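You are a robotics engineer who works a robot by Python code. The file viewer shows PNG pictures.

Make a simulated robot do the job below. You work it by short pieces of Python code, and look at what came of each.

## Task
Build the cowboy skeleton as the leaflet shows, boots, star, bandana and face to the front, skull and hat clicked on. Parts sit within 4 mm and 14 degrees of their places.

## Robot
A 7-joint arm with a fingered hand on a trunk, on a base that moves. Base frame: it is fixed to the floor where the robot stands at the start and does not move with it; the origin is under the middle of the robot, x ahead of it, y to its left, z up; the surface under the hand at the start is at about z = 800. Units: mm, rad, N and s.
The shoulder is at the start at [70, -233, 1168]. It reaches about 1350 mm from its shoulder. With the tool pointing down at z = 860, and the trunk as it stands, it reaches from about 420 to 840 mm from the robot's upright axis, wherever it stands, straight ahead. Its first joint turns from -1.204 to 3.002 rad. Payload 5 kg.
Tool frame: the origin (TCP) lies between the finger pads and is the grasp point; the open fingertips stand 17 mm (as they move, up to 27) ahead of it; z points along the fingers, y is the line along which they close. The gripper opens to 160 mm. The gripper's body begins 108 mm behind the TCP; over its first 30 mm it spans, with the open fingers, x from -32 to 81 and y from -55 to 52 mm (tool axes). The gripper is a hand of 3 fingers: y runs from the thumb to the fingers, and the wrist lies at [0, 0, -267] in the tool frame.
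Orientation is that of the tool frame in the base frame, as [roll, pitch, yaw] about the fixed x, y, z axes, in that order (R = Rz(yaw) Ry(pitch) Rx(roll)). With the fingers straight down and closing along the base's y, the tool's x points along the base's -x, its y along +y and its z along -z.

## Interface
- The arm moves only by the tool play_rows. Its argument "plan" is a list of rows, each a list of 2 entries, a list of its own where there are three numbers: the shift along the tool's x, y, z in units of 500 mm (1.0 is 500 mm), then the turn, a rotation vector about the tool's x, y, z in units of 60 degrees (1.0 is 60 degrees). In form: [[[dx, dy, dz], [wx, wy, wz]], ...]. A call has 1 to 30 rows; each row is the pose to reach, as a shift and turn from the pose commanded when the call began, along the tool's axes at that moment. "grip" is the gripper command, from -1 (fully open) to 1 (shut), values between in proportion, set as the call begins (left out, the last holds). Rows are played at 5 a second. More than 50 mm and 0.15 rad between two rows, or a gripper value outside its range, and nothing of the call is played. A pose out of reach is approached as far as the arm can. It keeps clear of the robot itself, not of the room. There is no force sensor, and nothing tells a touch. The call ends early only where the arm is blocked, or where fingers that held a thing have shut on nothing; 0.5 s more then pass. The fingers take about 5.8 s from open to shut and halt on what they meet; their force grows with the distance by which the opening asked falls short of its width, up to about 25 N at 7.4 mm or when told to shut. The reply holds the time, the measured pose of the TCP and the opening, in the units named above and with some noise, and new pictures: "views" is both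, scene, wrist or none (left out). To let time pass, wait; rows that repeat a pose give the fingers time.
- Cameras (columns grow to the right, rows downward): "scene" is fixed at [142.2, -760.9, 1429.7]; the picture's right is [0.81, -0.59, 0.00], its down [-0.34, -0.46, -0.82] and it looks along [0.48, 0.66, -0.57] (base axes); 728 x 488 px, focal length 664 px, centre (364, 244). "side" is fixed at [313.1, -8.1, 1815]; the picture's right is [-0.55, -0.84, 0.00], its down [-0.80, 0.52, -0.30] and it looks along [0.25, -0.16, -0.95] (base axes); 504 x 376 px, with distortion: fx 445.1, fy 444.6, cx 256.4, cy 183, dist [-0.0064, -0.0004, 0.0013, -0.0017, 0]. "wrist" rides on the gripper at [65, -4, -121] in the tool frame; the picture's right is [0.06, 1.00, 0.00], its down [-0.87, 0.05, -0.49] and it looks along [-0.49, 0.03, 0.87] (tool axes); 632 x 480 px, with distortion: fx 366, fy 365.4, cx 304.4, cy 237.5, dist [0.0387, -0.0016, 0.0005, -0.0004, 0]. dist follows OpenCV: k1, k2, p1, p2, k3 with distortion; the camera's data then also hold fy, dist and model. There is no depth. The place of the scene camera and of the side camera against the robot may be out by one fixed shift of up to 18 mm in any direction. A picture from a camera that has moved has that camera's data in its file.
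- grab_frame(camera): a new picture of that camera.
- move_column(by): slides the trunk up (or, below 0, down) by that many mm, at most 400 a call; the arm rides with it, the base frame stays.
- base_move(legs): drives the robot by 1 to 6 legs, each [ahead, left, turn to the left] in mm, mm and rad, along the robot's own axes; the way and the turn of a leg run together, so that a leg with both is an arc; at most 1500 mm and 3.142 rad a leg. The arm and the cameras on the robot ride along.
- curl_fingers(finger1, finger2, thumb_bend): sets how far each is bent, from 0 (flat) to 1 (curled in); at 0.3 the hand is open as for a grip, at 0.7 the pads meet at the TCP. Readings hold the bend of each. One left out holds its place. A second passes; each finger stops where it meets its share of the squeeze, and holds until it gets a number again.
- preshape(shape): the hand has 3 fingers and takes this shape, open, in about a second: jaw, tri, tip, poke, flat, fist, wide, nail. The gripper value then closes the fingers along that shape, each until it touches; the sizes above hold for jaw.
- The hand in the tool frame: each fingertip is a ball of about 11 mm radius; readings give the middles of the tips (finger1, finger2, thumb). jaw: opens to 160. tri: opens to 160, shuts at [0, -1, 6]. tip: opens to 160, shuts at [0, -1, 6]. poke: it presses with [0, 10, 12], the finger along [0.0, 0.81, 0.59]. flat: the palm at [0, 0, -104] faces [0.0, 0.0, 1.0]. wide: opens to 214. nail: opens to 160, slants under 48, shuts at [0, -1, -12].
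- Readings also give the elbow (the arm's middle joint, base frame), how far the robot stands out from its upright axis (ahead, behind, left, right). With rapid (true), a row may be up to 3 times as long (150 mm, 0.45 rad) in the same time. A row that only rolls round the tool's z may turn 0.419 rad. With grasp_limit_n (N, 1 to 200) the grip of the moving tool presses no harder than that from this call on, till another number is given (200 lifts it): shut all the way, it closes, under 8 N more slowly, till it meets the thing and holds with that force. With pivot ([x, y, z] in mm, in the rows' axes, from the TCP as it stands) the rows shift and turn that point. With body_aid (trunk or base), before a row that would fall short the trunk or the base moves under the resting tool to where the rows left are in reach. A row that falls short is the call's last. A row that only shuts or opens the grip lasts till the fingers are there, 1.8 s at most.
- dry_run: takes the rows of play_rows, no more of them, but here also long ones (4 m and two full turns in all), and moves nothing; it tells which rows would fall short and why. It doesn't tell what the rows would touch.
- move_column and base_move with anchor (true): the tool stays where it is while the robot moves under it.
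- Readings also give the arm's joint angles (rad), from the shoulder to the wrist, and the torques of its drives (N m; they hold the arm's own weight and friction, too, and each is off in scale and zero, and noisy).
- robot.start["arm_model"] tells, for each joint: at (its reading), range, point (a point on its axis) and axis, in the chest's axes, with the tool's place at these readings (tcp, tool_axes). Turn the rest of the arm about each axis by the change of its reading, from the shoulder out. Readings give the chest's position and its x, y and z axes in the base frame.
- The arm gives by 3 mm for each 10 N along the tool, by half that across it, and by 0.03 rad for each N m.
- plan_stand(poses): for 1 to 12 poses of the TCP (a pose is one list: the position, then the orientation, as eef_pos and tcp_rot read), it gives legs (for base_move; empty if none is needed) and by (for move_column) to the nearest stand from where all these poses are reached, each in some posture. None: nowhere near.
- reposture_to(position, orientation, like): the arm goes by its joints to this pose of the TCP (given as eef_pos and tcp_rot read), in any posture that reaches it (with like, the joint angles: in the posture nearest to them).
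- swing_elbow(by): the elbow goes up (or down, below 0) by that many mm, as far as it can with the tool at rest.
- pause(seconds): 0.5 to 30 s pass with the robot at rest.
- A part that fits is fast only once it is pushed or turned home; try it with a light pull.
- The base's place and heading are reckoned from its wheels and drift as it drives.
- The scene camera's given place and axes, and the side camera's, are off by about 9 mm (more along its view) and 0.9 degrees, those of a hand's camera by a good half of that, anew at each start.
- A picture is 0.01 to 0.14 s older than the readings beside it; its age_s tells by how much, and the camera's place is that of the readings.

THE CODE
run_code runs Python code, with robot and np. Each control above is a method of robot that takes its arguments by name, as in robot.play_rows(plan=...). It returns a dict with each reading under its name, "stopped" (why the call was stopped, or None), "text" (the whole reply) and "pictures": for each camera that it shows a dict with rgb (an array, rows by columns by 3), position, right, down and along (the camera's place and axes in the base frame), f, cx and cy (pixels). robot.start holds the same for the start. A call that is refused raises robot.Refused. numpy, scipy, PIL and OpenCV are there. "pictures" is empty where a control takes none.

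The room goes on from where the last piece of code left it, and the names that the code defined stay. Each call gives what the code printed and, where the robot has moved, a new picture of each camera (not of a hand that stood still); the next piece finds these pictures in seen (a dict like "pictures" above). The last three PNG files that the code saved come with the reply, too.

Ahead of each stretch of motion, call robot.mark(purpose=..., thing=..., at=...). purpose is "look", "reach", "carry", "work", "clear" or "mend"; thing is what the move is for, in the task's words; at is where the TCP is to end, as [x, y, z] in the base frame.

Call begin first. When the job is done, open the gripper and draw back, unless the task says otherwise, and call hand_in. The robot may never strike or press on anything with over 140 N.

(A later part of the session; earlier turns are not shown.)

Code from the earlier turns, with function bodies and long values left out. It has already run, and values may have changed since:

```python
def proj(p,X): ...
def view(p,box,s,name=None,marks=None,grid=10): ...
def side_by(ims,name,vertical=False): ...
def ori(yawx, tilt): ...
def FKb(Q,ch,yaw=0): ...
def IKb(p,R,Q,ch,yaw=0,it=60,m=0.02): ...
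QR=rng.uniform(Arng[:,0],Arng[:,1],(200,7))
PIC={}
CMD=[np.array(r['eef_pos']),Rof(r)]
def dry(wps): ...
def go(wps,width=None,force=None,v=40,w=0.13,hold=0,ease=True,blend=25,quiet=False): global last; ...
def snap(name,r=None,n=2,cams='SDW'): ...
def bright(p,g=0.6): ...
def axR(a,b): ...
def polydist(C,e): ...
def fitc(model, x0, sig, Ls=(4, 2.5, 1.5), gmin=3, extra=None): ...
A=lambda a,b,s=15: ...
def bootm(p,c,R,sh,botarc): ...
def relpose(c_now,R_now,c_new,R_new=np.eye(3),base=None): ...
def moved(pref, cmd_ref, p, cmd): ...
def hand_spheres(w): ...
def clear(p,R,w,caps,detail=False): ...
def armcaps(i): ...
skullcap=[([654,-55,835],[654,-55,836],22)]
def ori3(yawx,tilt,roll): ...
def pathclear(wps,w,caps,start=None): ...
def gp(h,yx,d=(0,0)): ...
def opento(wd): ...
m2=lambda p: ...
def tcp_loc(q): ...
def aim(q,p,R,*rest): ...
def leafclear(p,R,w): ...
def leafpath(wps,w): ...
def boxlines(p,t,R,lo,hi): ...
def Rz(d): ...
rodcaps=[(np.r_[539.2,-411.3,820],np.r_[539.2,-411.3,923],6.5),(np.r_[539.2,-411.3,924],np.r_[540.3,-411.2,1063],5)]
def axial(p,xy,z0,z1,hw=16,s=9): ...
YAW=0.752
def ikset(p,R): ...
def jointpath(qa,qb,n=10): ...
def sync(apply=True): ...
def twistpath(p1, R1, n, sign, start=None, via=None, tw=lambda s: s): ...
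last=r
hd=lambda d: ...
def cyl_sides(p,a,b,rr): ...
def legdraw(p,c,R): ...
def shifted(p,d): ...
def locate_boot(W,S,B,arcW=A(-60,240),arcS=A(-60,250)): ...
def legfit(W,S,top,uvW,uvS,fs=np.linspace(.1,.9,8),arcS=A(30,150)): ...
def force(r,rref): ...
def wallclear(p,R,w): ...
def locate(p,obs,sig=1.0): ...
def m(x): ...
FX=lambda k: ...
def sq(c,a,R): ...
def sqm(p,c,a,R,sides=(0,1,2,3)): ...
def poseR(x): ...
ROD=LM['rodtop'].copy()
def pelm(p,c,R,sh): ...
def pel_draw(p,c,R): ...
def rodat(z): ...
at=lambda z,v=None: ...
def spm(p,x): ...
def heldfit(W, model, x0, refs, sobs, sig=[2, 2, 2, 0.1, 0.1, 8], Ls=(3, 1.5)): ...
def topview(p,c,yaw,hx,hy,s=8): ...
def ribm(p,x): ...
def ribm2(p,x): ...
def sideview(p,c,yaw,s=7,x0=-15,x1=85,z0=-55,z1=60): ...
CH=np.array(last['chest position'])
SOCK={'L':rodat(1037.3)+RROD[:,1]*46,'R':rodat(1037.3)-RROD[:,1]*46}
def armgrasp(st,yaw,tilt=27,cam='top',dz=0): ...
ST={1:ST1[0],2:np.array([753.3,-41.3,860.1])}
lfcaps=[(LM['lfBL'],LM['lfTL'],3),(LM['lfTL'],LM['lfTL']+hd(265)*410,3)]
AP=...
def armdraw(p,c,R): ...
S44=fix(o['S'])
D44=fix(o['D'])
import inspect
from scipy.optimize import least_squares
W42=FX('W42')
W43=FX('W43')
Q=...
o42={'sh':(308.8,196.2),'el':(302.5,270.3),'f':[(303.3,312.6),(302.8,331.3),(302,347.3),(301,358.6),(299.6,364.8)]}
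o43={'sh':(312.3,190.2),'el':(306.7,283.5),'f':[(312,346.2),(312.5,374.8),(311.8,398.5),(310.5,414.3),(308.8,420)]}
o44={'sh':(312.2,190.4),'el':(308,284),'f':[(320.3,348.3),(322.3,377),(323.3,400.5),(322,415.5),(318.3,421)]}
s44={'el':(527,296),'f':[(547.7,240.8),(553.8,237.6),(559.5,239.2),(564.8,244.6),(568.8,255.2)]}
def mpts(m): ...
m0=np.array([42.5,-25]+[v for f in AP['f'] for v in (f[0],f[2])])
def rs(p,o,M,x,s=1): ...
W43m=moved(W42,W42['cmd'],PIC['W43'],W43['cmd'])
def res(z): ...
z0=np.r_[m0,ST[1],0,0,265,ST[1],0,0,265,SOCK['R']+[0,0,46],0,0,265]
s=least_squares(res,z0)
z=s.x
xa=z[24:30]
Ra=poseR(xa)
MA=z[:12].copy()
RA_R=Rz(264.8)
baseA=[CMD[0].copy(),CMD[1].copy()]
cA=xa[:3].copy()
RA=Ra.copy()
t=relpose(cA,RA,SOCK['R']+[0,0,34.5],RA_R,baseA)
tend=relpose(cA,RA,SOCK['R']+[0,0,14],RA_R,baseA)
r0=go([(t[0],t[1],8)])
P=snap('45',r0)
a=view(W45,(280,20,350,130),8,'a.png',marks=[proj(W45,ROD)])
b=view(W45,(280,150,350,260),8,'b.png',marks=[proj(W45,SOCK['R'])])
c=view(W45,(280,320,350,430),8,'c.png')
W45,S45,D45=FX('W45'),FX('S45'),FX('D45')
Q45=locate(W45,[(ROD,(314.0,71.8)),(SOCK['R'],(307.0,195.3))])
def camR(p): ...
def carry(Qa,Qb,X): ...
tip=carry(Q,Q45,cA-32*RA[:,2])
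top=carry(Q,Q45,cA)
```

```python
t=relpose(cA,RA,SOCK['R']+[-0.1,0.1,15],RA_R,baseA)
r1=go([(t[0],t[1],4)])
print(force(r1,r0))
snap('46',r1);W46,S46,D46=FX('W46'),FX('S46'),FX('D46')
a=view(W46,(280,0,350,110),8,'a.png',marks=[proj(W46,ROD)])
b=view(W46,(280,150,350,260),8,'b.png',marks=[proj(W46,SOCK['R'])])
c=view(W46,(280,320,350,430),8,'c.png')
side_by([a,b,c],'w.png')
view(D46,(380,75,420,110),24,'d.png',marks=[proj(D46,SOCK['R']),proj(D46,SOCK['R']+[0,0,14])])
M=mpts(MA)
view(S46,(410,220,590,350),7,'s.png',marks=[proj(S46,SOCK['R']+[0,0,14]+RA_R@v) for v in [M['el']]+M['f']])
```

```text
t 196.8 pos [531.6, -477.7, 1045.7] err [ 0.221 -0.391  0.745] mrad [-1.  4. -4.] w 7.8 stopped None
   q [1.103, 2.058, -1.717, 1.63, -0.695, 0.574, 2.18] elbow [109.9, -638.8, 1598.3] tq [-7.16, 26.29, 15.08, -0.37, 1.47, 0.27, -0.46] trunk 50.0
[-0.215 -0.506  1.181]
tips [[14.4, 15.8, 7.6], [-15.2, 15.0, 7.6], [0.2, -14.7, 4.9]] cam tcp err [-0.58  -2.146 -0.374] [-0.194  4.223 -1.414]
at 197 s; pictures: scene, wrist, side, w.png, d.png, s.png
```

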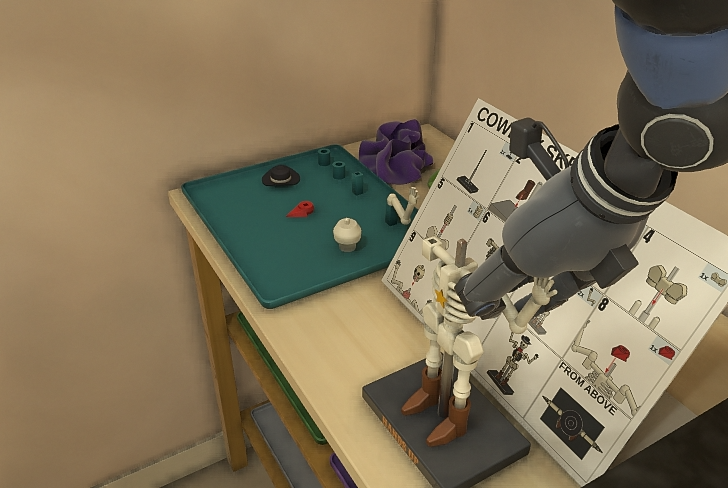

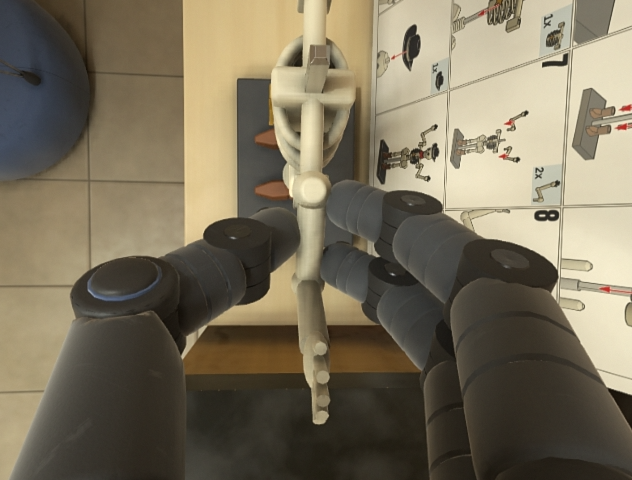

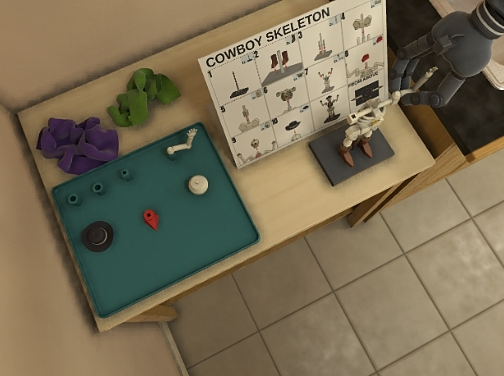

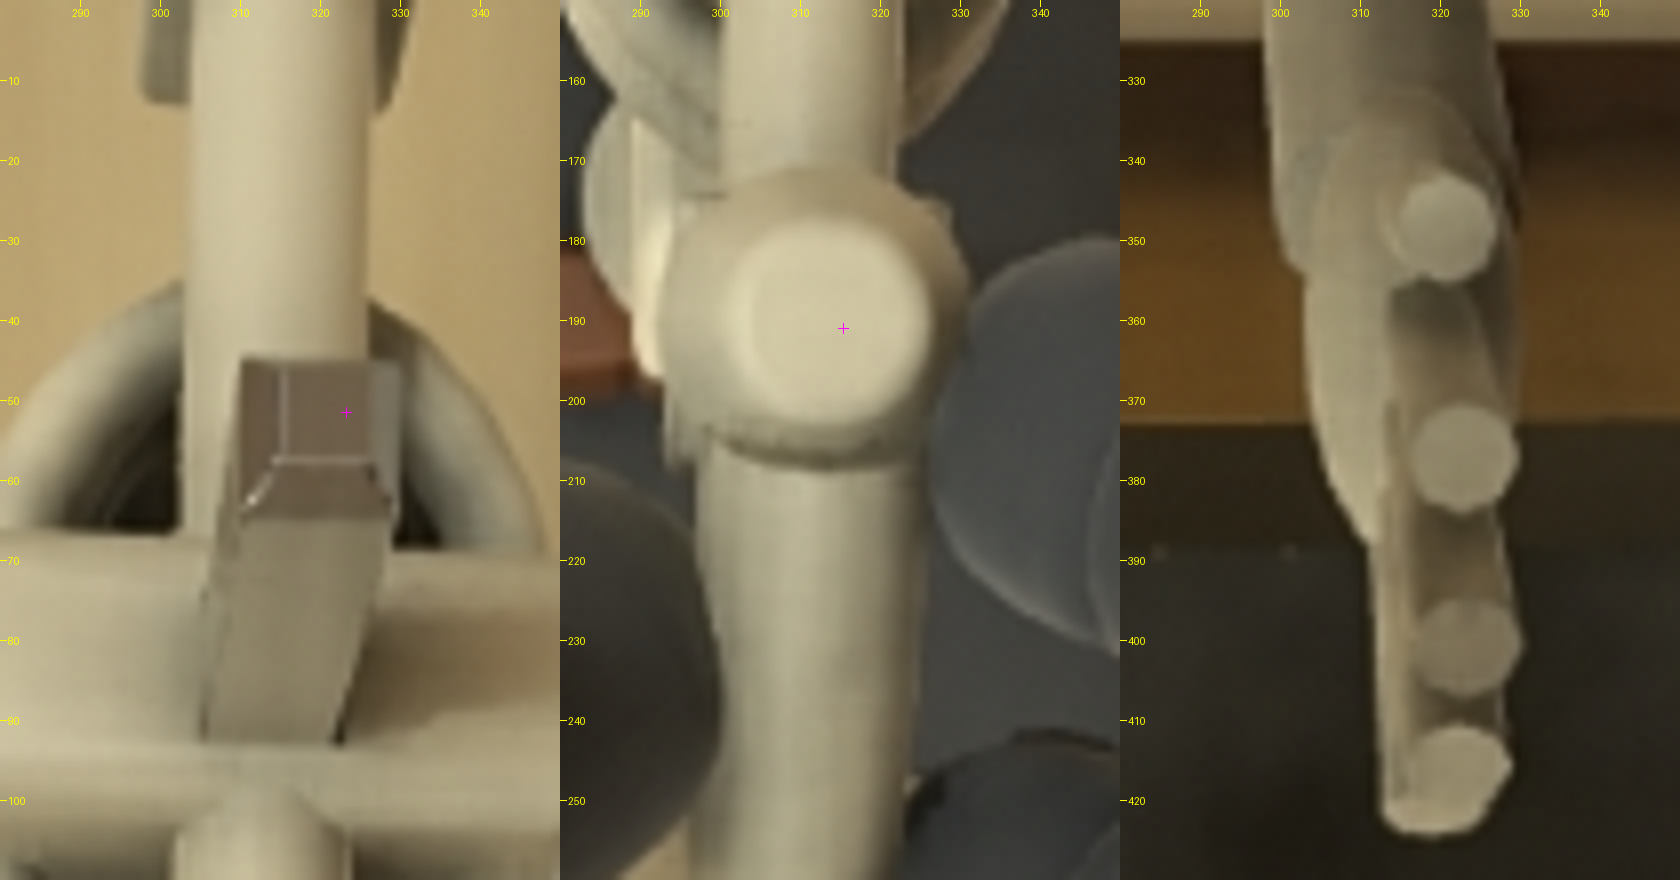

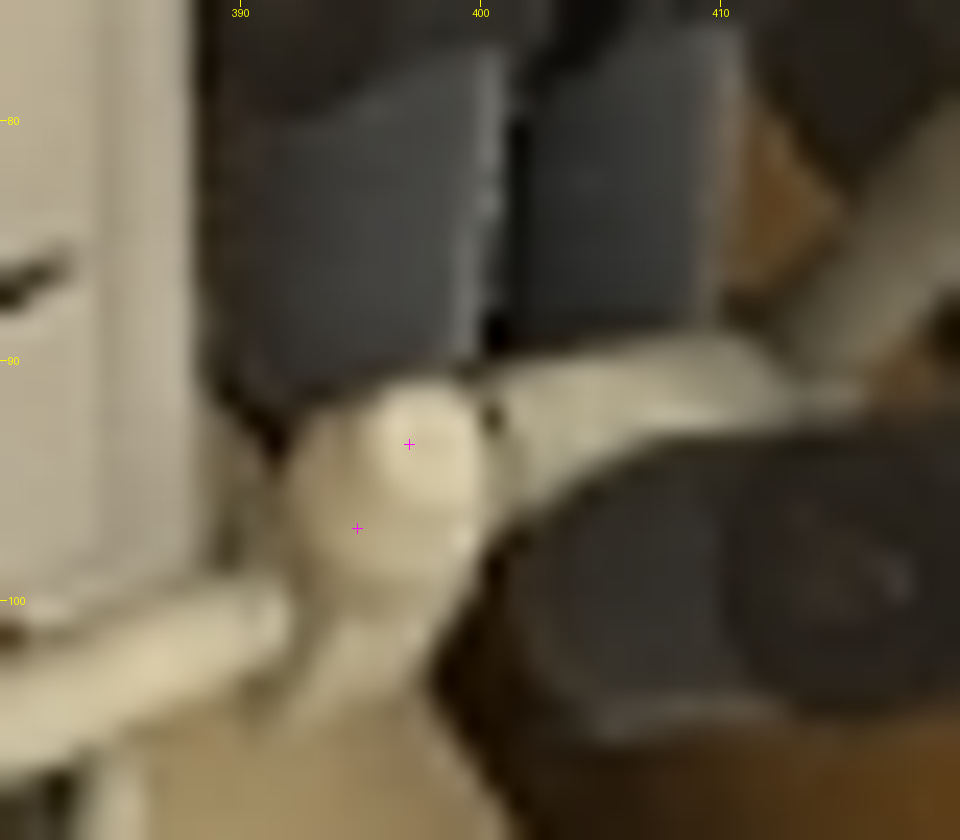

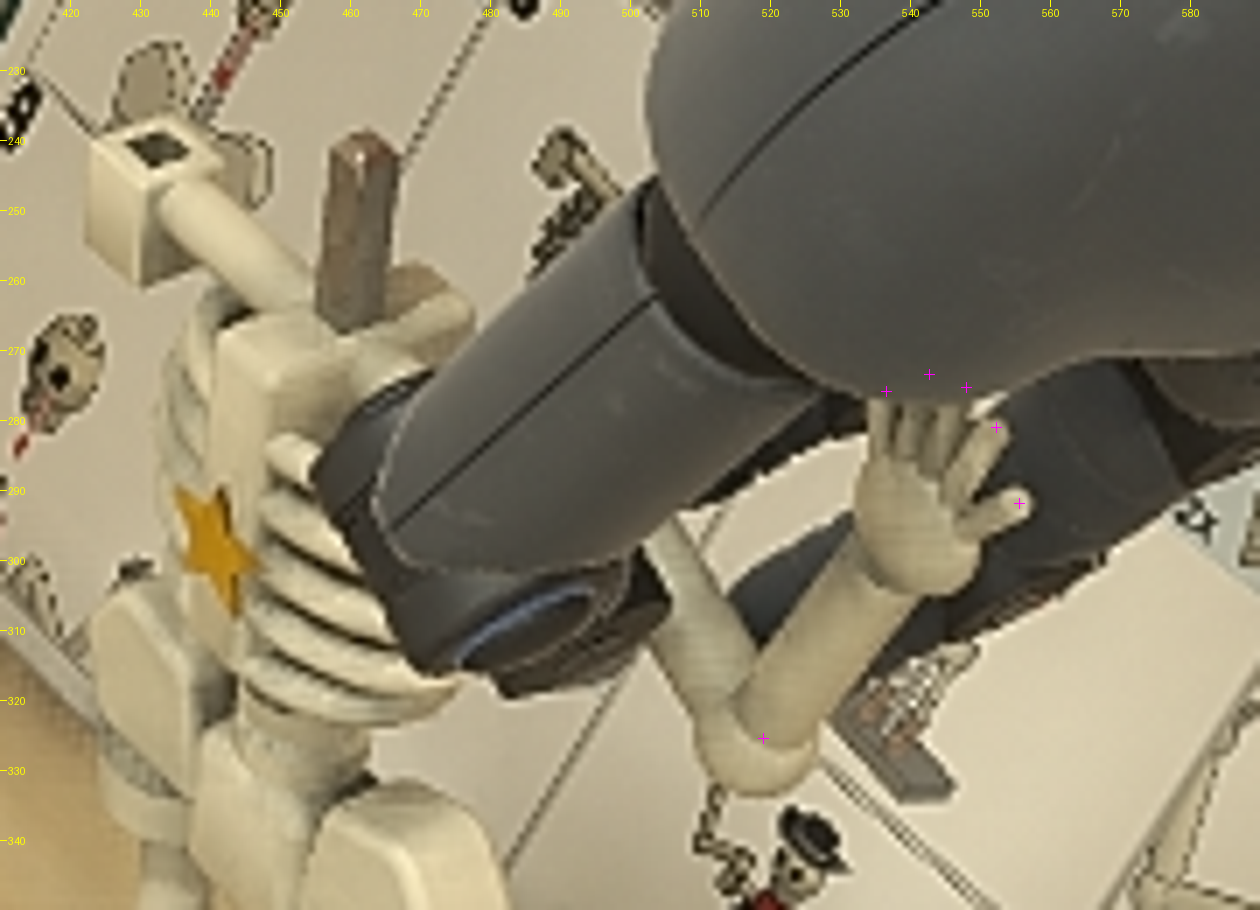

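```python
print(rodcaps);print(armcaps(2));print(skullcap);print(lfcaps[:3] if isinstance(lfcaps,list) else lfcaps)
def skarm(top,yaw):
    R=Rz(yaw);f=lambda v: top+R@np.array(v,float)
    return [(f([0,0,-7]),f([41.5,0,-24.5]),8),(f([41.5,0,-24.5]),f([55.5,0,15]),7),(f([53,0,22]),f([51,0,38]),5),(f([61,0,22]),f([61,0,43]),5),(f([64,0,22]),f([71,0,35]),5)]
g2=armgrasp(ST[2],265,16,dz=.5);print(g2)
g1=armgrasp(ST[1],265,27);print(g1, W43['cmd'])
print('arm1 top in cmd tool frame', W43['cmd'][1].T@(ST[1]-W43['cmd'][0]), g2[1].T@(ST[2]-g2[0]))
```

```text
[(array([ 539.2, -411.3,  820. ]), array([ 539.2, -411.3,  923. ]), 6.5), (array([ 539.2, -411.3,  924. ]), array([ 540.3, -411.2, 1063. ]), 5)]
[(array([753.328, -40.803, 854.889]), array([750.344, -82.567, 834.188]), 6), (array([750.344, -82.567, 834.188]), array([750.344, -82.567, 834.188]), 8), (array([750.344, -82.567, 834.188]), array([749.457, -99.127, 881.519]), 5), (array([749.457, -99.127, 881.519]), array([ 745.85 , -105.274,  907.149]), 5), (array([749.457, -99.127, 881.519]), array([ 746.852, -113.689,  895.84 ]), 3), (array([749.457, -99.127, 881.519]), array([750.457, -90.127, 896.519]), 4), (array([753.328, -40.803, 854.889]), array([753.328, -40.803, 804.889]), 9)]
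[([654, -55, 835], [654, -55, 836], 22)]
[(array([ 645.387, -156.359,  804.755]), array([ 794.839, -170.172, 1064.673]), 3), (array([ 794.839, -170.172, 1064.673]), array([ 759.105, -578.611, 1064.673]), 3)]
(array([751.854, -61.266, 853.287]), array([[ 0.084,  0.996,  0.024],
       [ 0.958, -0.087,  0.275],
       [ 0.276, -0.   , -0.961]]))
(array([762.569,  51.912, 852.351]), array([[ 0.078,  0.996,  0.04 ],
       [ 0.888, -0.087,  0.452],
       [ 0.454,  0.   , -0.891]])) [array([762.586,  52.479, 853.106]), array([[ 0.079,  0.996,  0.042],
       [ 0.889, -0.09 ,  0.45 ],
       [ 0.452,  0.002, -0.892]])]
arm1 top in cmd tool frame [21.363 -0.3    3.032] [21.119 -0.3   -1.032]
at 197 s; pictures: none, as the robot has not moved
```

```python
capR=skarm(SOCK['R']+[0,0,14],265)
cagecaps=[(SOCK['L']-[0,0,7],SOCK['R']-[0,0,7],10),(rodat(985),rodat(1015),30)]
p0,R0=CMD[0].copy(),CMD[1].copy()
pre2=g2[0]+[0,0,30]
wps=[(p0+[0,0,58],R0,20),(np.array([600,-270,1125.]),ori(85,20)),(np.array([720,-50,1010.]),g2[1]),(g2[0]+[0,5,85],g2[1]),(pre2,g2[1],20)]
print(pathclear(wps,40,capR+rodcaps+cagecaps))
print(pathclear(wps,40,lfcaps), leafpath(wps,40))
print(pathclear(wps+[g2],40,armcaps(2)+skullcap))
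print(dry(wps+[g2]))
gL=armgrasp(SOCK['L']+[0,0,14],85.1,16,dz=.5)
print(gL)
up=(g2[0]+[0,0,45],g2[1])
seq=wps+[g2,up,(np.array([690,-60,1000.]),ori(110,14)),(np.array([620,-130,1090.]),ori(170,12)),(np.array([560,-260,1125.]),ori(230,14)),(gL[0]+[0,0,55],gL[1]),gL]
print(dry(seq))
```

```text
(14.5, 1, array([-15.   ,  30.443,   5.996,  10.7  ]), array([ 531.379, -477.309, 1064.841]))
(26.5, 0, array([ -17.,   20., -150.,   18.]), array([751.854, -61.266, 883.287])) 19.59358774395912
(11.4, 6, array([15.   , 30.443,  5.996, 10.7  ]), array([751.854, -61.266, 857.278]))
every row is in reach
fingertips at the last pose, as now bent (base frame): [[770.0, -47.0, 851.0], [767.0, -75.0, 842.0], [738.0, -59.0, 848.0]]
None
(array([ 545.34 , -345.301, 1044.467]), array([[-0.082, -0.996, -0.024],
       [-0.958,  0.085, -0.275],
       [ 0.276,  0.   , -0.961]]))
would fall short: row 19, 20, 21, 22, 23, 24 (row 19: joint 3, 5 at its end (1 is at the shoulder); short by 5.0 mm and 0.035 rad; another posture of the arm reaches the last pose; with body_aid the robot looks for a place from which the rows are in reach)
fingertips at the last pose, as now bent (base frame): [[529.0, -361.0, 1042.0], [532.0, -332.0, 1034.0], [561.0, -348.0, 1040.0]]
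None
at 197 s; pictures: scene, wrist, side
```

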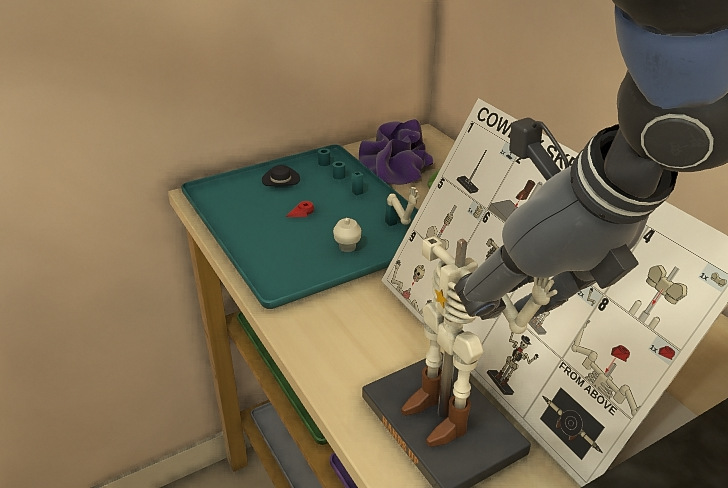

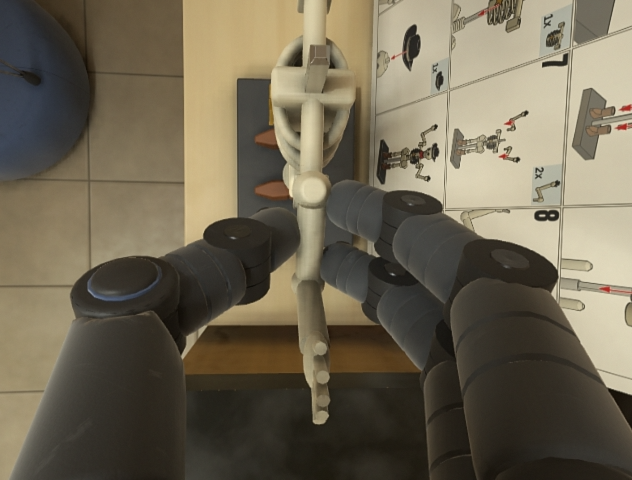

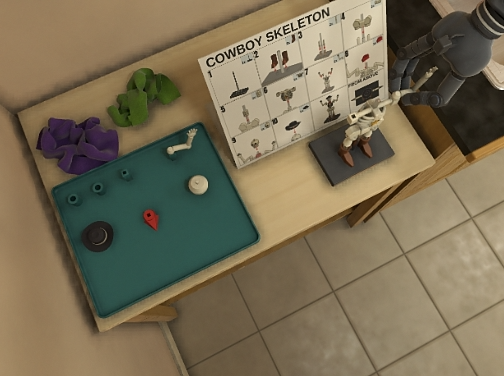

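```python
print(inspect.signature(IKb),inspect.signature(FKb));print(QR);print(CH,YAW)
am=robot.start['arm_model'];print(am)
q=np.array(last['joint angles']);
try:
    o=FKb(q,CH,YAW);print(o)
except Exception as e: print(e)
print(last['chest position'],last['chest axes'])
```

```text
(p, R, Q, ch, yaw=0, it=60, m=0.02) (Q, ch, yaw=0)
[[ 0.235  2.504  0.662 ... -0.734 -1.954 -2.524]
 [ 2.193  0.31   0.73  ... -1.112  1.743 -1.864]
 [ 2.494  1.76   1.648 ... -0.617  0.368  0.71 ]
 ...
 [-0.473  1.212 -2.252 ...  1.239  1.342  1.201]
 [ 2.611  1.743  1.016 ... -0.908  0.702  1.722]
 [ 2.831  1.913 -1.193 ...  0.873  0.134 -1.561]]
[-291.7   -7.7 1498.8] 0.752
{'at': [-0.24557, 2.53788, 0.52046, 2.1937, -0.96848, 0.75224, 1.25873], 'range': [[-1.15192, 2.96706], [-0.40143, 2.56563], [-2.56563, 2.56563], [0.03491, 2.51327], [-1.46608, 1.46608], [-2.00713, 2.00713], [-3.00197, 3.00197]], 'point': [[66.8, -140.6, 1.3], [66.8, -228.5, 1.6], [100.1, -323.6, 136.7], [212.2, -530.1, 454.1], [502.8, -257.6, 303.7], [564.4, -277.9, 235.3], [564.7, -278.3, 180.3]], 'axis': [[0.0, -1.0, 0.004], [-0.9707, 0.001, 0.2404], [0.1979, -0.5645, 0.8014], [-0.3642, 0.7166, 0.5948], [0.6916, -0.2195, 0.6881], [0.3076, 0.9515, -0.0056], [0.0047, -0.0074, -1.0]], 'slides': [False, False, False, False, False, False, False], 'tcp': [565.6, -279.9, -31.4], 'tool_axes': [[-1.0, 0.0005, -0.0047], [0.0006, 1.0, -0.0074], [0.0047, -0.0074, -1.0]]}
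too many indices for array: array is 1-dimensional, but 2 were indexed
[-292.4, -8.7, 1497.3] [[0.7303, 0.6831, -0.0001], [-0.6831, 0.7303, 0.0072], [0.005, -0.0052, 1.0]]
at 197 s; pictures: none, as the robot has not moved
```

```python
rg=np.array(am['range'])
o=FKb(q[None],CH,YAW);print([np.shape(v) for v in o]);print(o[0],o[1]);
o=IKb(gL[0],gL[1],QR[:400],CH,YAW);print(type(o),[np.shape(v) for v in o] if isinstance(o,tuple) else np.shape(o))
```

```text
[(1, 3), (1, 3, 3), (1, 7, 3), (1, 7, 3)]
[[ 531.876 -479.017 1056.848]] [[[ 0.109  0.989  0.098]
  [ 0.881 -0.142  0.451]
  [ 0.461  0.037 -0.887]]]
<class 'tuple'> [(200, 7), (200,), (200, 7, 3)]
at 197 s; pictures: none, as the robot has not moved
```

```python
def fam(p,R,ch=CH,n=600,show=True):
    Qs,mg,pts=IKb(p,R,QR[:n],ch,YAW)
    idx=np.argsort(Qs[:,2]);out=[];lastv=-9
    for i in idx:
        if Qs[i,2]-lastv>0.15:
            lastv=Qs[i,2];out.append(i)
            if show: print('  ',np.round(Qs[i],2),round(float(mg[i]),2),np.round(pts[i,3]))
    return Qs,mg,pts
print('pick');fam(*g2)
for tl in (16,8):
    g=armgrasp(SOCK['L']+[0,0,14],85.1,tl,dz=.5)
    for dzc in (0,45):
        print('place',tl,dzc);fam(g[0]+[0,0,30],g[1],CH+[0,0,dzc])
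```

```text
pick
   [ 0.96  0.83 -2.55  0.05  1.45  1.32 -1.91] 0.4 [ 411. -211. 1251.]
   [ 1.38  1.19 -2.04  1.19 -0.71  0.32  2.54] 0.0 [ 431. -341. 1441.]
   [ 1.26  1.2  -1.84  1.18 -0.79  0.28  2.47] 0.0 [ 425. -350. 1421.]
   [ 1.16  1.21 -1.67  1.17 -0.85  0.24  2.42] 0.0 [ 419. -356. 1405.]
   [ 0.95  1.2  -1.33  1.14 -0.98  0.15  2.33] 0.0 [ 407. -365. 1370.]
   [ 0.73  1.15 -0.96  1.11 -1.11  0.03  2.22] 0.0 [ 393. -367. 1328.]
   [ 1.08  0.77 -0.8   0.05 -1.42 -0.13  1.52] 0.23 [ 448. -136. 1325.]
   [ 0.58  1.08 -0.63  1.07 -1.23 -0.12  2.12] 0.0 [ 378. -361. 1284.]
   [ 0.52  1.04 -0.47  1.05 -1.29 -0.21  2.07] 0.0 [ 370. -354. 1260.]
   [-1.13  2.35 -0.32  1.47  0.32  0.33 -2.98] 0.38 [ 448. -275. 1598.]
   [ 0.45  0.92 -0.14  1.   -1.42 -0.43  1.97] 0.0 [ 352. -328. 1210.]
   [-1.13  2.14  0.02  1.39 -0.07  0.44 -2.98] 0.29 [ 458. -174. 1636.]
   [ 0.56  0.42  0.46  0.99  1.44 -1.92 -1.19] 0.0 [ 299. -105. 1092.]
   [ 0.53  0.34  0.61  1.13  1.02 -1.83 -0.85] 0.0 [ 269.  -82. 1066.]
   [ 0.51  0.27  0.77  1.22  0.49 -1.79 -0.43] 0.0 [ 244.  -61. 1050.]
   [ 0.54  0.23  0.93  1.25 -0.08 -1.78  0.01] 0.0 [ 238.  -42. 1049.]
   [ 0.63  0.25  1.15  1.15 -0.96 -1.82  0.69] 0.0 [ 271.  -31. 1077.]
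   [ 1.23  0.28  1.78  1.    1.44 -0.46 -2.06] 0.0 [ 406.   72. 1318.]
   [ 1.33  0.31  1.96  1.03  1.34 -0.28 -2.14] 0.0 [ 423.   67. 1363.]
   [ 1.49  0.4   2.28  1.1   1.12  0.02 -2.31] 0.0 [ 449.   33. 1439.]
   [ 1.61  0.5   2.5   1.15  0.91  0.2  -2.48] 0.0 [ 464.  -12. 1490.]
place 16 0
   [ 2.87  2.55 -2.55  2.01  0.27 -1.99 -2.98] 0.39 [  76. -434. 1057.]
   [ 2.95  2.55 -2.36  2.05  0.16 -1.99  2.98] 0.36 [ 101. -413. 1052.]
   [ 0.5   1.73 -0.84  1.85 -1.45 -0.09 -0.55] 0.0 [ 288. -543. 1571.]
   [-0.68  2.46 -0.69  1.93 -0.26  0.26 -0.16] 0.0 [ 376. -202. 1812.]
   [-0.03  1.89 -0.54  1.87 -1.19  0.03 -0.49] 0.0 [ 307. -497. 1661.]
   [-1.13  2.27 -0.28  1.04  1.45  1.99 -2.98] 1.83 [ 453. -247. 1609.]
   [-0.84  1.22  0.19  2.22  1.45 -1.99 -2.98] 0.59 [ 195. -593. 1352.]
   [ 0.5   0.79  0.59  2.49 -0.07  1.99  2.98] 2.46 [ 323. -285. 1148.]
   [-0.11  0.41  0.83  2.01  0.17 -1.99  2.98] 0.31 [  64. -319.  992.]
   [ 0.05  0.29  0.98  2.01 -0.36 -1.99 -2.98] 0.32 [  73. -259.  977.]
   [-1.13  1.51  1.19  1.79  1.45  1.99 -2.98] 2.12 [ 285. -551. 1467.]
   [-1.13  2.12  1.48  0.05 -1.45 -0.12  2.98] 2.43 [ 436. -278. 1645.]
   [ 1.47  0.16  1.67  1.87  1.26 -0.01  0.39] 0.0 [ 399.  150. 1445.]
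   [1.76 0.22 1.91 1.9  0.89 0.14 0.28] 0.0 [ 410.  119. 1591.]
   [2.01 0.33 2.12 1.92 0.51 0.23 0.14] 0.0 [ 409.   42. 1706.]
   [ 2.28  0.52  2.32  1.93  0.07  0.27 -0.03] 0.0 [ 394.  -90. 1791.]
   [ 2.52  0.74  2.49  1.93 -0.37  0.25 -0.2 ] 0.0 [ 369. -240. 1811.]
place 16 45
   [ 2.88  2.55 -2.55  1.95  0.29 -1.99 -2.98] 0.36 [  78. -433. 1101.]
   [ 1.2   0.67 -1.89  0.94 -1.43  0.62 -0.51] 2.16 [ 401.   37. 1318.]
   [ 0.84  1.67 -1.2   1.81 -1.45 -0.17 -0.56] 0.0 [ 292. -545. 1572.]
   [-1.13  2.55 -0.78  2.49 -1.45 -1.99  2.98] 1.69 [ 448.  -89. 1715.]
   [-0.69  2.34 -0.59  1.9  -0.39  0.2  -0.2 ] 0.0 [ 389. -254. 1818.]
   [-1.13  2.25 -0.34  1.02  1.45  1.99 -2.98] 1.89 [ 451. -257. 1651.]
   [-0.71  1.2   0.05  2.16  1.45 -1.99 -2.98] 0.57 [ 197. -582. 1369.]
   [ 0.91  0.96  0.66  0.05 -1.45 -1.99 -1.82] 0.81 [ 425. -301. 1385.]
   [-0.11  0.39  0.81  1.96  0.18 -1.99  2.98] 0.24 [  58. -331. 1040.]
   [-1.13  1.89  1.01  0.05 -1.45  0.17  2.98] 2.09 [ 402. -398. 1623.]
   [-1.13  1.49  1.2   1.8  -1.45 -0.21 -0.58] 0.16 [ 265. -566. 1501.]
   [ 1.25  0.15  1.57  1.81  1.45 -0.17  0.48] 0.0 [ 379.  138. 1375.]
   [ 1.42  0.16  1.72  1.84  1.23 -0.05  0.43] 0.0 [ 397.  147. 1462.]
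   [1.79 0.28 2.05 1.88 0.73 0.13 0.26] 0.0 [ 421.   91. 1648.]
   [1.99 0.39 2.21 1.9  0.43 0.19 0.14] 0.0 [ 423.   18. 1734.]
   [2.18 0.54 2.36 1.9  0.1  0.22 0.  ] 0.0 [ 416.  -82. 1795.]
   [ 2.42  0.77  2.53  1.9  -0.33  0.21 -0.18] 0.0 [ 393. -234. 1820.]
place 8 0
   [ 1.11  1.05 -2.55  0.05 -1.45  1.69  2.98] 1.83 [ 424. -307. 1344.]
   [ 2.95  2.55 -2.39  2.04  0.51 -1.99  2.82] 0.51 [ 101. -416. 1054.]
   [ 1.39  1.74 -1.58  1.82 -1.45 -0.1  -0.67] 0.24 [ 255. -576. 1477.]
   [ 1.19  1.76 -1.43  1.84 -1.44 -0.07 -0.65] 0.0 [ 249. -579. 1533.]
   [ 0.97  1.77 -1.26  1.84 -1.39 -0.05 -0.64] 0.0 [ 252. -575. 1555.]
   [-1.13  2.55 -1.07  1.73  0.81  0.32  0.09] 0.26 [ 447.  -98. 1676.]
   [-0.78  2.54 -0.86  1.92  0.14  0.29 -0.1 ] 0.0 [ 386. -150. 1805.]
   [-0.39  2.25 -0.7   1.92 -0.46  0.26 -0.34] 0.0 [ 333. -353. 1801.]
   [-1.13  2.31 -0.43  1.01  1.45  1.99 -2.98] 1.94 [ 456. -212. 1624.]
   [-1.13  2.2  -0.27  0.96  1.45  1.99 -2.98] 1.92 [ 447. -278. 1597.]
   [-1.13  2.16 -0.07  1.02  1.45  1.99 -2.98] 1.96 [ 457. -180. 1636.]
   [-0.79  1.16  0.21  2.24  1.45 -1.99 -2.98] 0.63 [ 176. -595. 1325.]
   [-1.13  1.96  0.5   0.49 -1.45  1.04  2.98] 2.2 [ 435. -325. 1581.]
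   [-1.13  1.83  0.67  0.05 -1.45  0.8  -1.94] 1.59 [ 408. -393. 1548.]
   [ 0.92  1.02  0.82  0.05 -1.45 -1.99 -1.94] 0.85 [ 419. -334. 1361.]
   [-1.13  1.43  0.97  1.76  1.45  1.99 -2.98] 2.3 [ 300. -538. 1492.]
   [ 0.26  0.13  1.22  2.01 -0.66 -1.99 -2.98] 0.37 [  64. -225.  967.]
   [ 1.44  0.24  1.63  1.84  1.45 -0.08  0.34] 0.0 [ 419.  109. 1433.]
   [1.64 0.27 1.78 1.86 1.2  0.04 0.28] 0.0 [ 427.   99. 1533.]
   [1.92 0.35 1.99 1.9  0.83 0.18 0.16] 0.0 [ 424.   42. 1664.]
   [2.14 0.46 2.14 1.92 0.49 0.25 0.04] 0.0 [ 410.  -43. 1752.]
   [ 2.43  0.64  2.31  1.93  0.04  0.29 -0.14] 0.0 [ 378. -185. 1814.]
   [ 2.91  1.01  2.47  1.91 -0.68  0.22 -0.42] 0.0 [ 313. -421. 1768.]
place 8 45
   [ 1.82  1.87 -2.55  2.35  1.45 -1.99 -2.98] 0.74 [ 185. -617. 1480.]
   [ 2.95  2.55 -2.38  1.89  0.43 -1.99  2.82] 0.34 [ 101. -412. 1097.]
   [ 1.63  1.75 -1.87  1.8  -1.45 -0.15 -0.67] 0.0 [ 250. -580. 1533.]
   [ 1.43  1.74 -1.72  1.81 -1.4  -0.13 -0.66] 0.0 [ 253. -577. 1550.]
   [ 1.23  1.74 -1.56  1.81 -1.36 -0.1  -0.65] 0.0 [ 257. -574. 1567.]
   [ 1.03  1.74 -1.39  1.82 -1.32 -0.08 -0.64] 0.0 [ 261. -570. 1583.]
   [ 0.64  1.77 -1.09  1.83 -1.22 -0.03 -0.62] 0.0 [ 271. -558. 1619.]
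   [ 0.32  1.81 -0.87  1.84 -1.12  0.02 -0.59] 0.0 [ 282. -539. 1657.]
   [-0.66  2.35 -0.71  1.9  -0.16  0.24 -0.22] 0.0 [ 382. -260. 1828.]
   [-1.13  2.24 -0.39  0.99  1.45  1.99 -2.98] 1.98 [ 452. -251. 1655.]
   [-1.13  2.12 -0.14  0.97  1.45  1.99 -2.98] 2.0 [ 436. -321. 1624.]
   [-0.69  1.14  0.1   2.18  1.45 -1.99 -2.98] 0.61 [ 178. -584. 1345.]
   [-1.13  1.93  0.56  0.36 -1.45  1.14  2.98] 2.33 [ 429. -341. 1619.]
   [ 0.85  1.    0.87  0.05 -1.45 -1.99 -1.93] 0.8 [ 413. -330. 1383.]
   [ 0.1   0.21  1.05  1.96 -0.29 -1.99  2.98] 0.25 [  56. -275. 1021.]
   [ 1.37  0.24  1.66  1.8   1.45 -0.15  0.38] 0.0 [ 412.  106. 1435.]
   [ 1.59  0.28  1.84  1.83  1.17 -0.01  0.31] 0.0 [ 429.   96. 1547.]
   [1.88 0.38 2.06 1.87 0.78 0.14 0.18] 0.0 [ 435.   30. 1684.]
   [2.1  0.51 2.21 1.89 0.45 0.21 0.04] 0.0 [ 426.  -57. 1767.]
   [ 2.4   0.73  2.39  1.9  -0.04  0.24 -0.16] 0.0 [ 393. -216. 1826.]
   [ 1.26  0.79  2.55  0.4  -1.45  1.99 -1.59] 0.89 [ 454. -189. 1400.]
at 197 s; pictures: none, as the robot has not moved
```

```python
from scipy.spatial.transform import Rotation as Rot
def oriL(yawx,lean,leanhd):
    # tool pointing down with tool-x heading yawx, wrist leaned toward heading leanhd
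    ax=np.cross([0,0,1.],hd(leanhd));return Rot.from_rotvec(ax*np.radians(lean)).as_matrix()@ori(yawx,0)
print(np.abs(oriL(85,16,265)-g2[1]).max())
head=[wps[0],wps[2],g2,up]
cands={
'a':[(np.array([690,-70,1000.]),oriL(100,16,250)),(np.array([580,-170,1080.]),oriL(160,16,225)),(np.array([520,-280,1105.]),oriL(220,12,190)),(gL[0]+[0,0,55],gL[1]),gL],
'b':[(np.array([690,-70,1000.]),oriL(100,16,250)),(np.array([570,-190,1080.]),oriL(160,18,235)),(np.array([510,-310,1105.]),oriL(230,16,210)),(gL[0]+[0,0,55],gL[1]),gL],
'c':[(np.array([690,-70,1000.]),oriL(100,16,250)),(np.array([580,-170,1070.]),oriL(170,12,225)),(np.array([540,-280,1095.]),oriL(240,8,170)),(gL[0]+[0,0,40],gL[1]),gL],
}
for k,c in cands.items():
    print(k);dry(head+c)
```

```text
2.220446049250313e-16
a
would fall short: row 22 (row 22: joint 5, 7 at its end (1 is at the shoulder); short by 19.0 mm and 2.234 rad; another posture of the arm reaches the last pose; with body_aid the robot looks for a place from which the rows are in reach)
fingertips at the last pose, as now bent (base frame): [[529.0, -361.0, 1042.0], [532.0, -332.0, 1034.0], [561.0, -348.0, 1040.0]]
b
would fall short: row 22 (row 22: joint 5, 7 at its end (1 is at the shoulder); short by 18.0 mm and 2.217 rad; another posture of the arm reaches the last pose; with body_aid the robot looks for a place from which the rows are in reach)
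fingertips at the last pose, as now bent (base frame): [[529.0, -361.0, 1042.0], [532.0, -332.0, 1034.0], [561.0, -348.0, 1040.0]]
c
would fall short: row 22 (row 22: joint 5, 7 at its end (1 is at the shoulder); short by 16.0 mm and 2.251 rad; another posture of the arm reaches the last pose; with body_aid the robot looks for a place from which the rows are in reach)
fingertips at the last pose, as now bent (base frame): [[529.0, -361.0, 1042.0], [532.0, -332.0, 1034.0], [561.0, -348.0, 1040.0]]
at 197 s; pictures: scene, wrist, side
```

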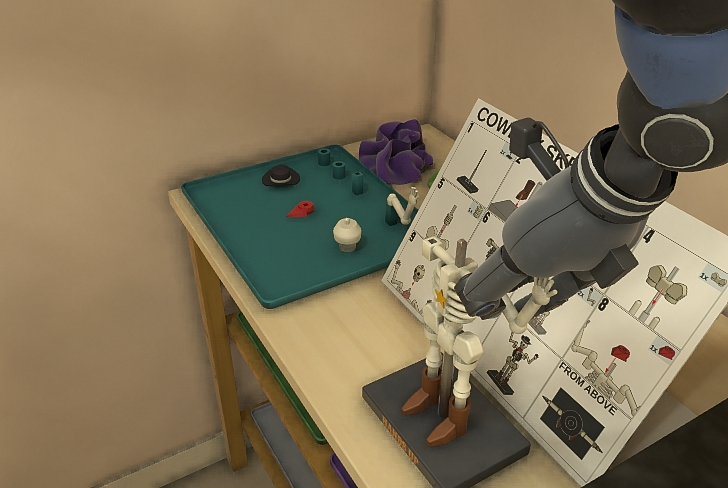

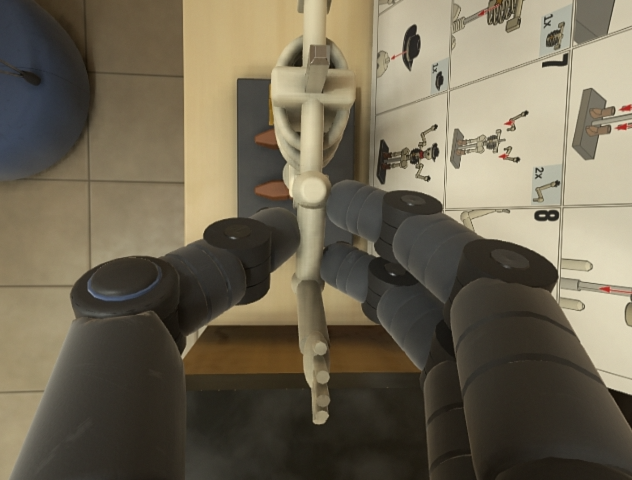

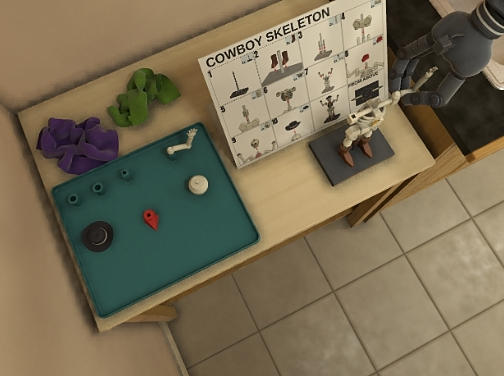

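```python
def rowsof(poses):
    p0,R0=CMD;rows=[];prev=np.zeros(3)
    for w in poses:
        v=Rot.from_matrix(R0.T@w[1]).as_rotvec();a=np.linalg.norm(v)
        if a>1e-6:
            v2=v*(a-2*np.pi)/a
            if np.linalg.norm(v2-prev)<np.linalg.norm(v-prev): v=v2
        prev=v;rows.append([[float(x) for x in R0.T@(w[0]-p0)/500],[float(x) for x in v/np.radians(60)]])
    return rows
def sub(wps,n,start=None):
    a=CMD if start is None else start;out=[]
    for w in wps:
        d=Rot.from_matrix(w[1]@a[1].T).as_rotvec()
        for k in range(1,n+1): out.append((a[0]+(w[0]-a[0])*k/n,Rot.from_rotvec(d*k/n).as_matrix()@a[1]))
        a=w
    return out
def dry2(wps):
    n=max(1,30//len(wps));r=robot.dry_run(plan=rowsof(sub(wps,n)));print('n',n,r['text'].split('\n')[0])
for k,c in cands.items():
    print(k);dry2(head+c)
```

```text
a
n 3 every row is in reach
b
n 3 every row is in reach
c
n 3 every row is in reach
at 197 s; pictures: scene, wrist, side
```

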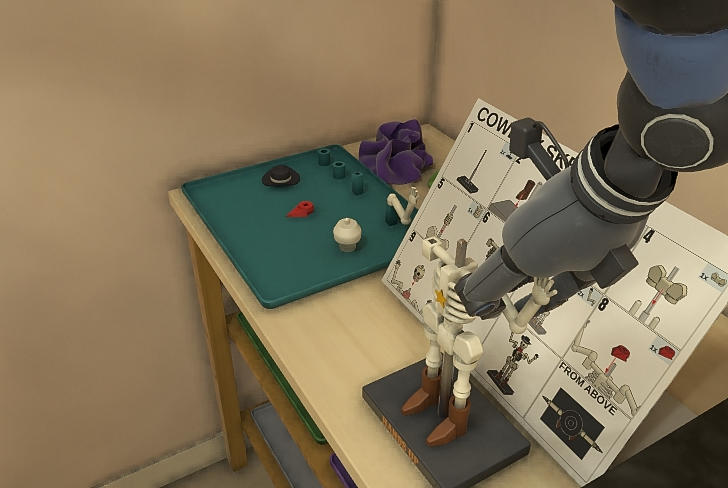

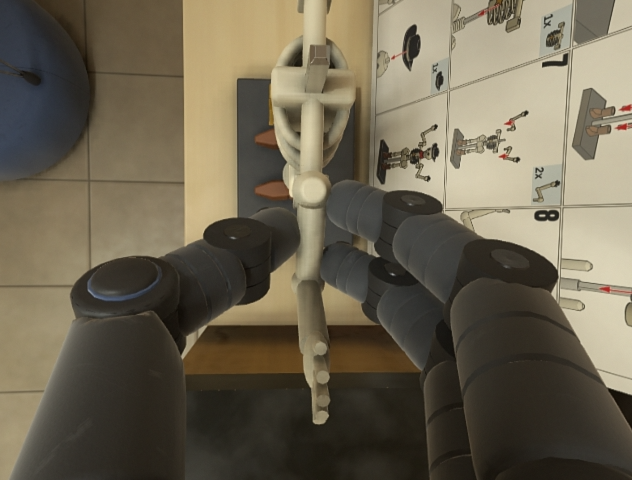

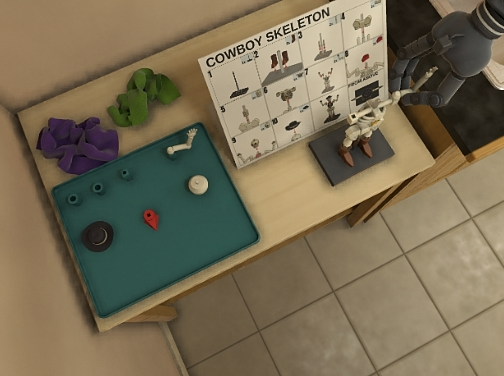

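```python
robot.mark(purpose='clear',thing='right arm',at=[float(v) for v in wps[0][0]])
opento(40)
r=go([wps[0]])
snap('47',r)
robot.mark(purpose='reach',thing='left arm',at=[float(v) for v in g2[0]])
r=go([wps[1],wps[2],(g2[0]+[0,4,50],g2[1],25)])
snap('48',r);W48,S48,D48=FX('W48'),FX('S48'),FX('D48')
view(S48,(410,220,590,350),7,'s.png',marks=[proj(S48,SOCK['R']+[0,0,14]+RA_R@v) for v in [M['top'],M['el']]+M['f']])
view(W48,(220,130,400,420),4,'w.png',marks=[proj(W48,ST[2]+Rz(265)@v) for v in [M['sh'],M['el']]+M['f']])
```

```text
t 198.2 pos [531.8, -478.0, 1045.3] err [ 0.421 -0.691  0.345] mrad [-1.  4. -4.] w 38.7 stopped None
   q [1.103, 2.058, -1.719, 1.63, -0.695, 0.574, 2.18] elbow [109.9, -638.8, 1598.3] tq [-7.48, 25.39, 14.9, -0.74, 1.41, 0.34, -0.51] trunk 50.0
t 199.2 pos [532.0, -477.7, 1104.4] err [ 0.621 -0.391  1.445] mrad [-1. -0. -4.] w 38.9 stopped None
   q [1.082, 2.107, -1.599, 1.66, -0.796, 0.597, 2.176] elbow [88.1, -644.5, 1616.7] tq [-9.08, 25.55, 15.86, -1.21, 1.34, 0.31, -0.54] trunk 50.0
tips [[14.7, 29.7, 7.5], [-15.3, 31.2, 7.4], [0.2, -32.1, 5.1]] cam tcp err [ 0.058 -2.015  0.648] [-2.759  2.427 -3.977]
t 203.9 pos [755.0, -57.5, 903.1] err [ 3.146 -0.234 -0.187] mrad [1. 3. 2.] w 38.9 stopped None
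   q [0.991, 1.248, -1.286, 1.22, -1.063, 0.122, 2.349] elbow [396.9, -380.0, 1395.1] tq [32.64, 27.56, 16.39, 3.5, 1.14, 0.03, -0.49] trunk 50.0
tips [[14.7, 29.7, 7.5], [-15.3, 31.2, 7.4], [0.2, -32.1, 5.1]] cam tcp err [ 0.442 -1.123 -1.037] [ 0.881  3.038 -0.35 ]
at 204 s; pictures: scene, wrist, side, s.png, w.png
```

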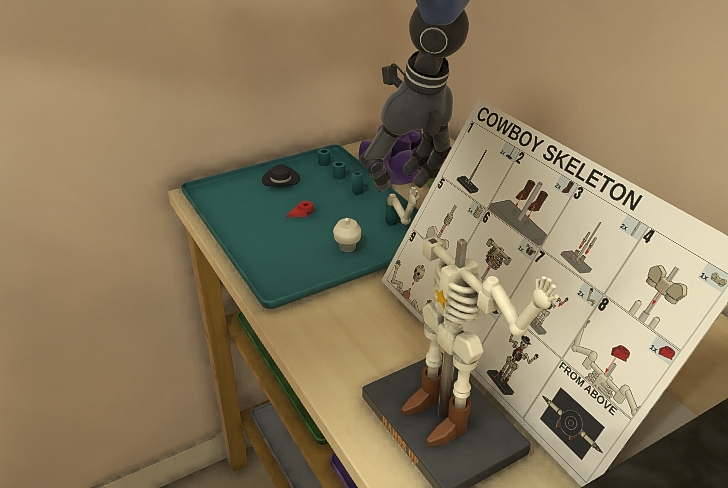

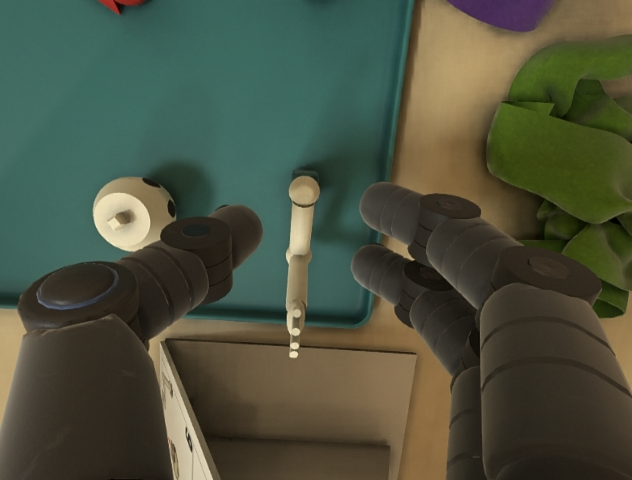

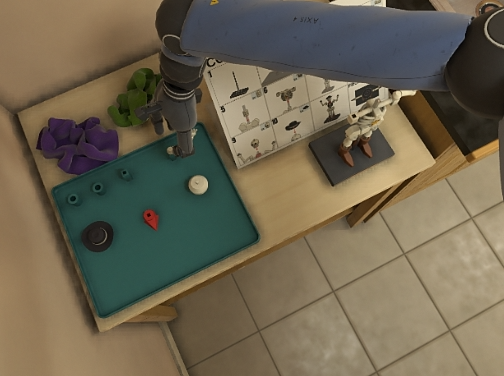

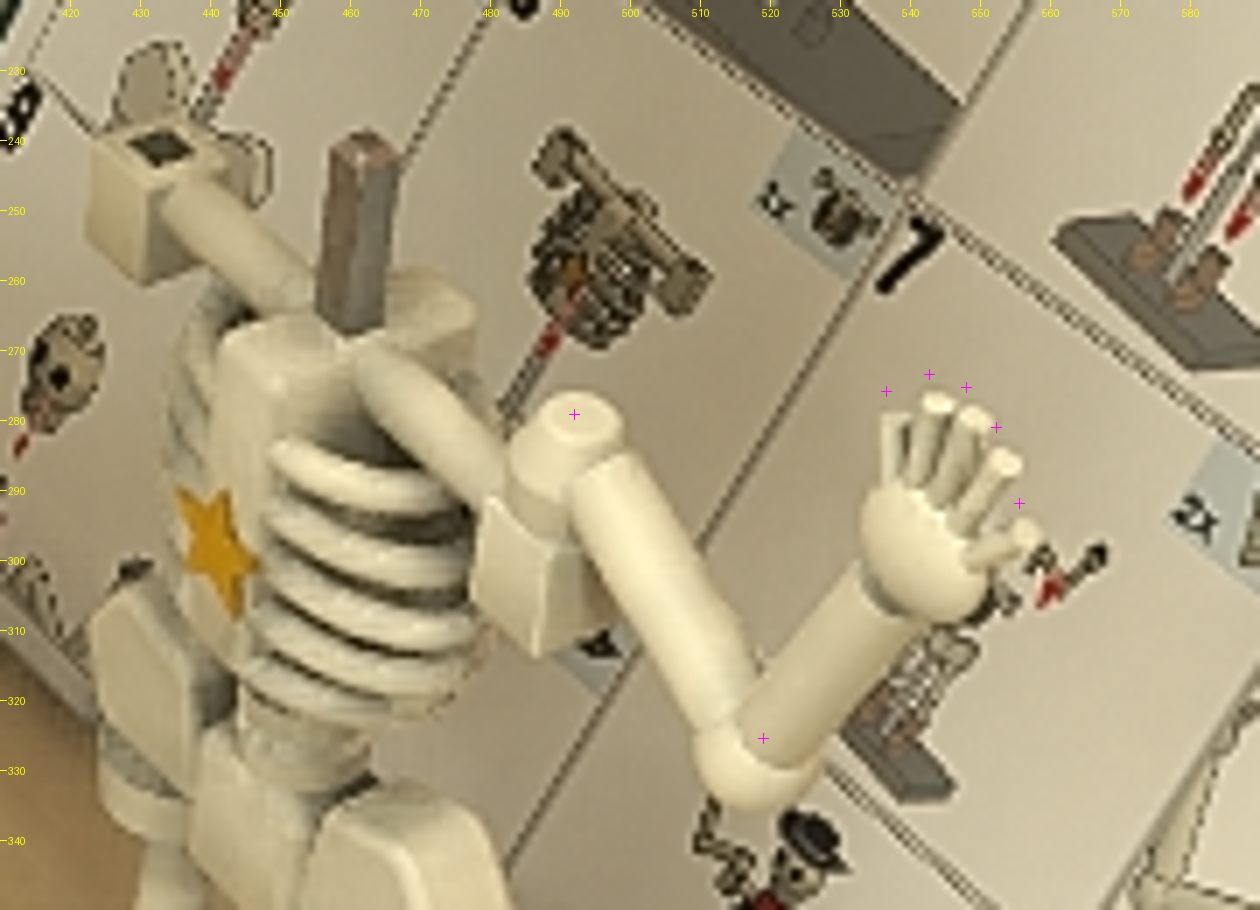

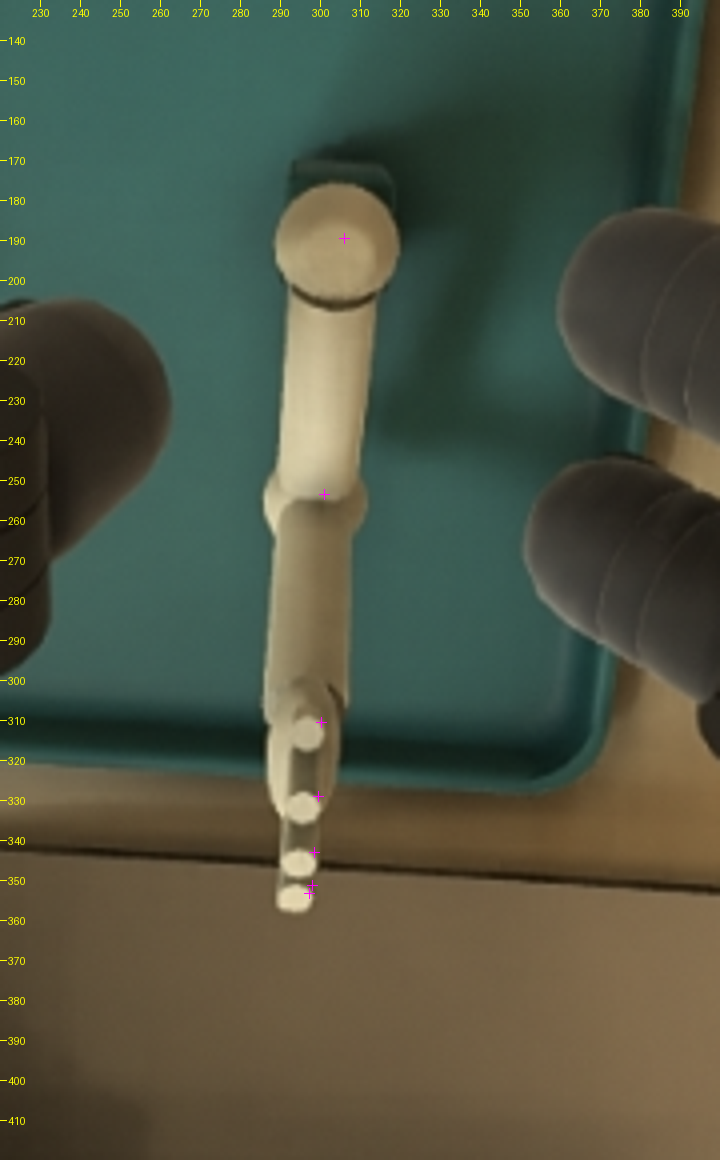

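```python
o48={'sh':(304.2,191.3),'el':(298.8,255.7),'f':[(296.8,313.3),(295.7,331.8),(294.7,345.8),(293.6,354.4)]}
def res2(x): return rs(W48,o48,M,x,.5)+list(x[3:5]/.02)+list((x[:3]-ST[2])/[3,3,1.5])
s=least_squares(res2,np.r_[ST[2],0,0,265]);x48=s.x;print(x48,np.round(s.fun,1))
g2b=armgrasp(x48[:3],x48[5],16,dz=.5)
t=aim(W48,g2b[0],g2b[1]);print(t[0],g2[0],leafpath([t],40))
```

```text
[752.272 -42.124 861.106  -0.005  -0.    264.29 ] [ 0.1  0.3 -0.1 -0.1 -0.2 -0.3 -0.2  0.2 -0.2  0.2  0.5 -0.4 -0.3 -0.  -0.3 -0.3  0.7]
[748.788 -61.392 854.906] [751.854 -61.266 853.287] 9.25806166839179
at 204 s; pictures: none, as the robot has not moved
```

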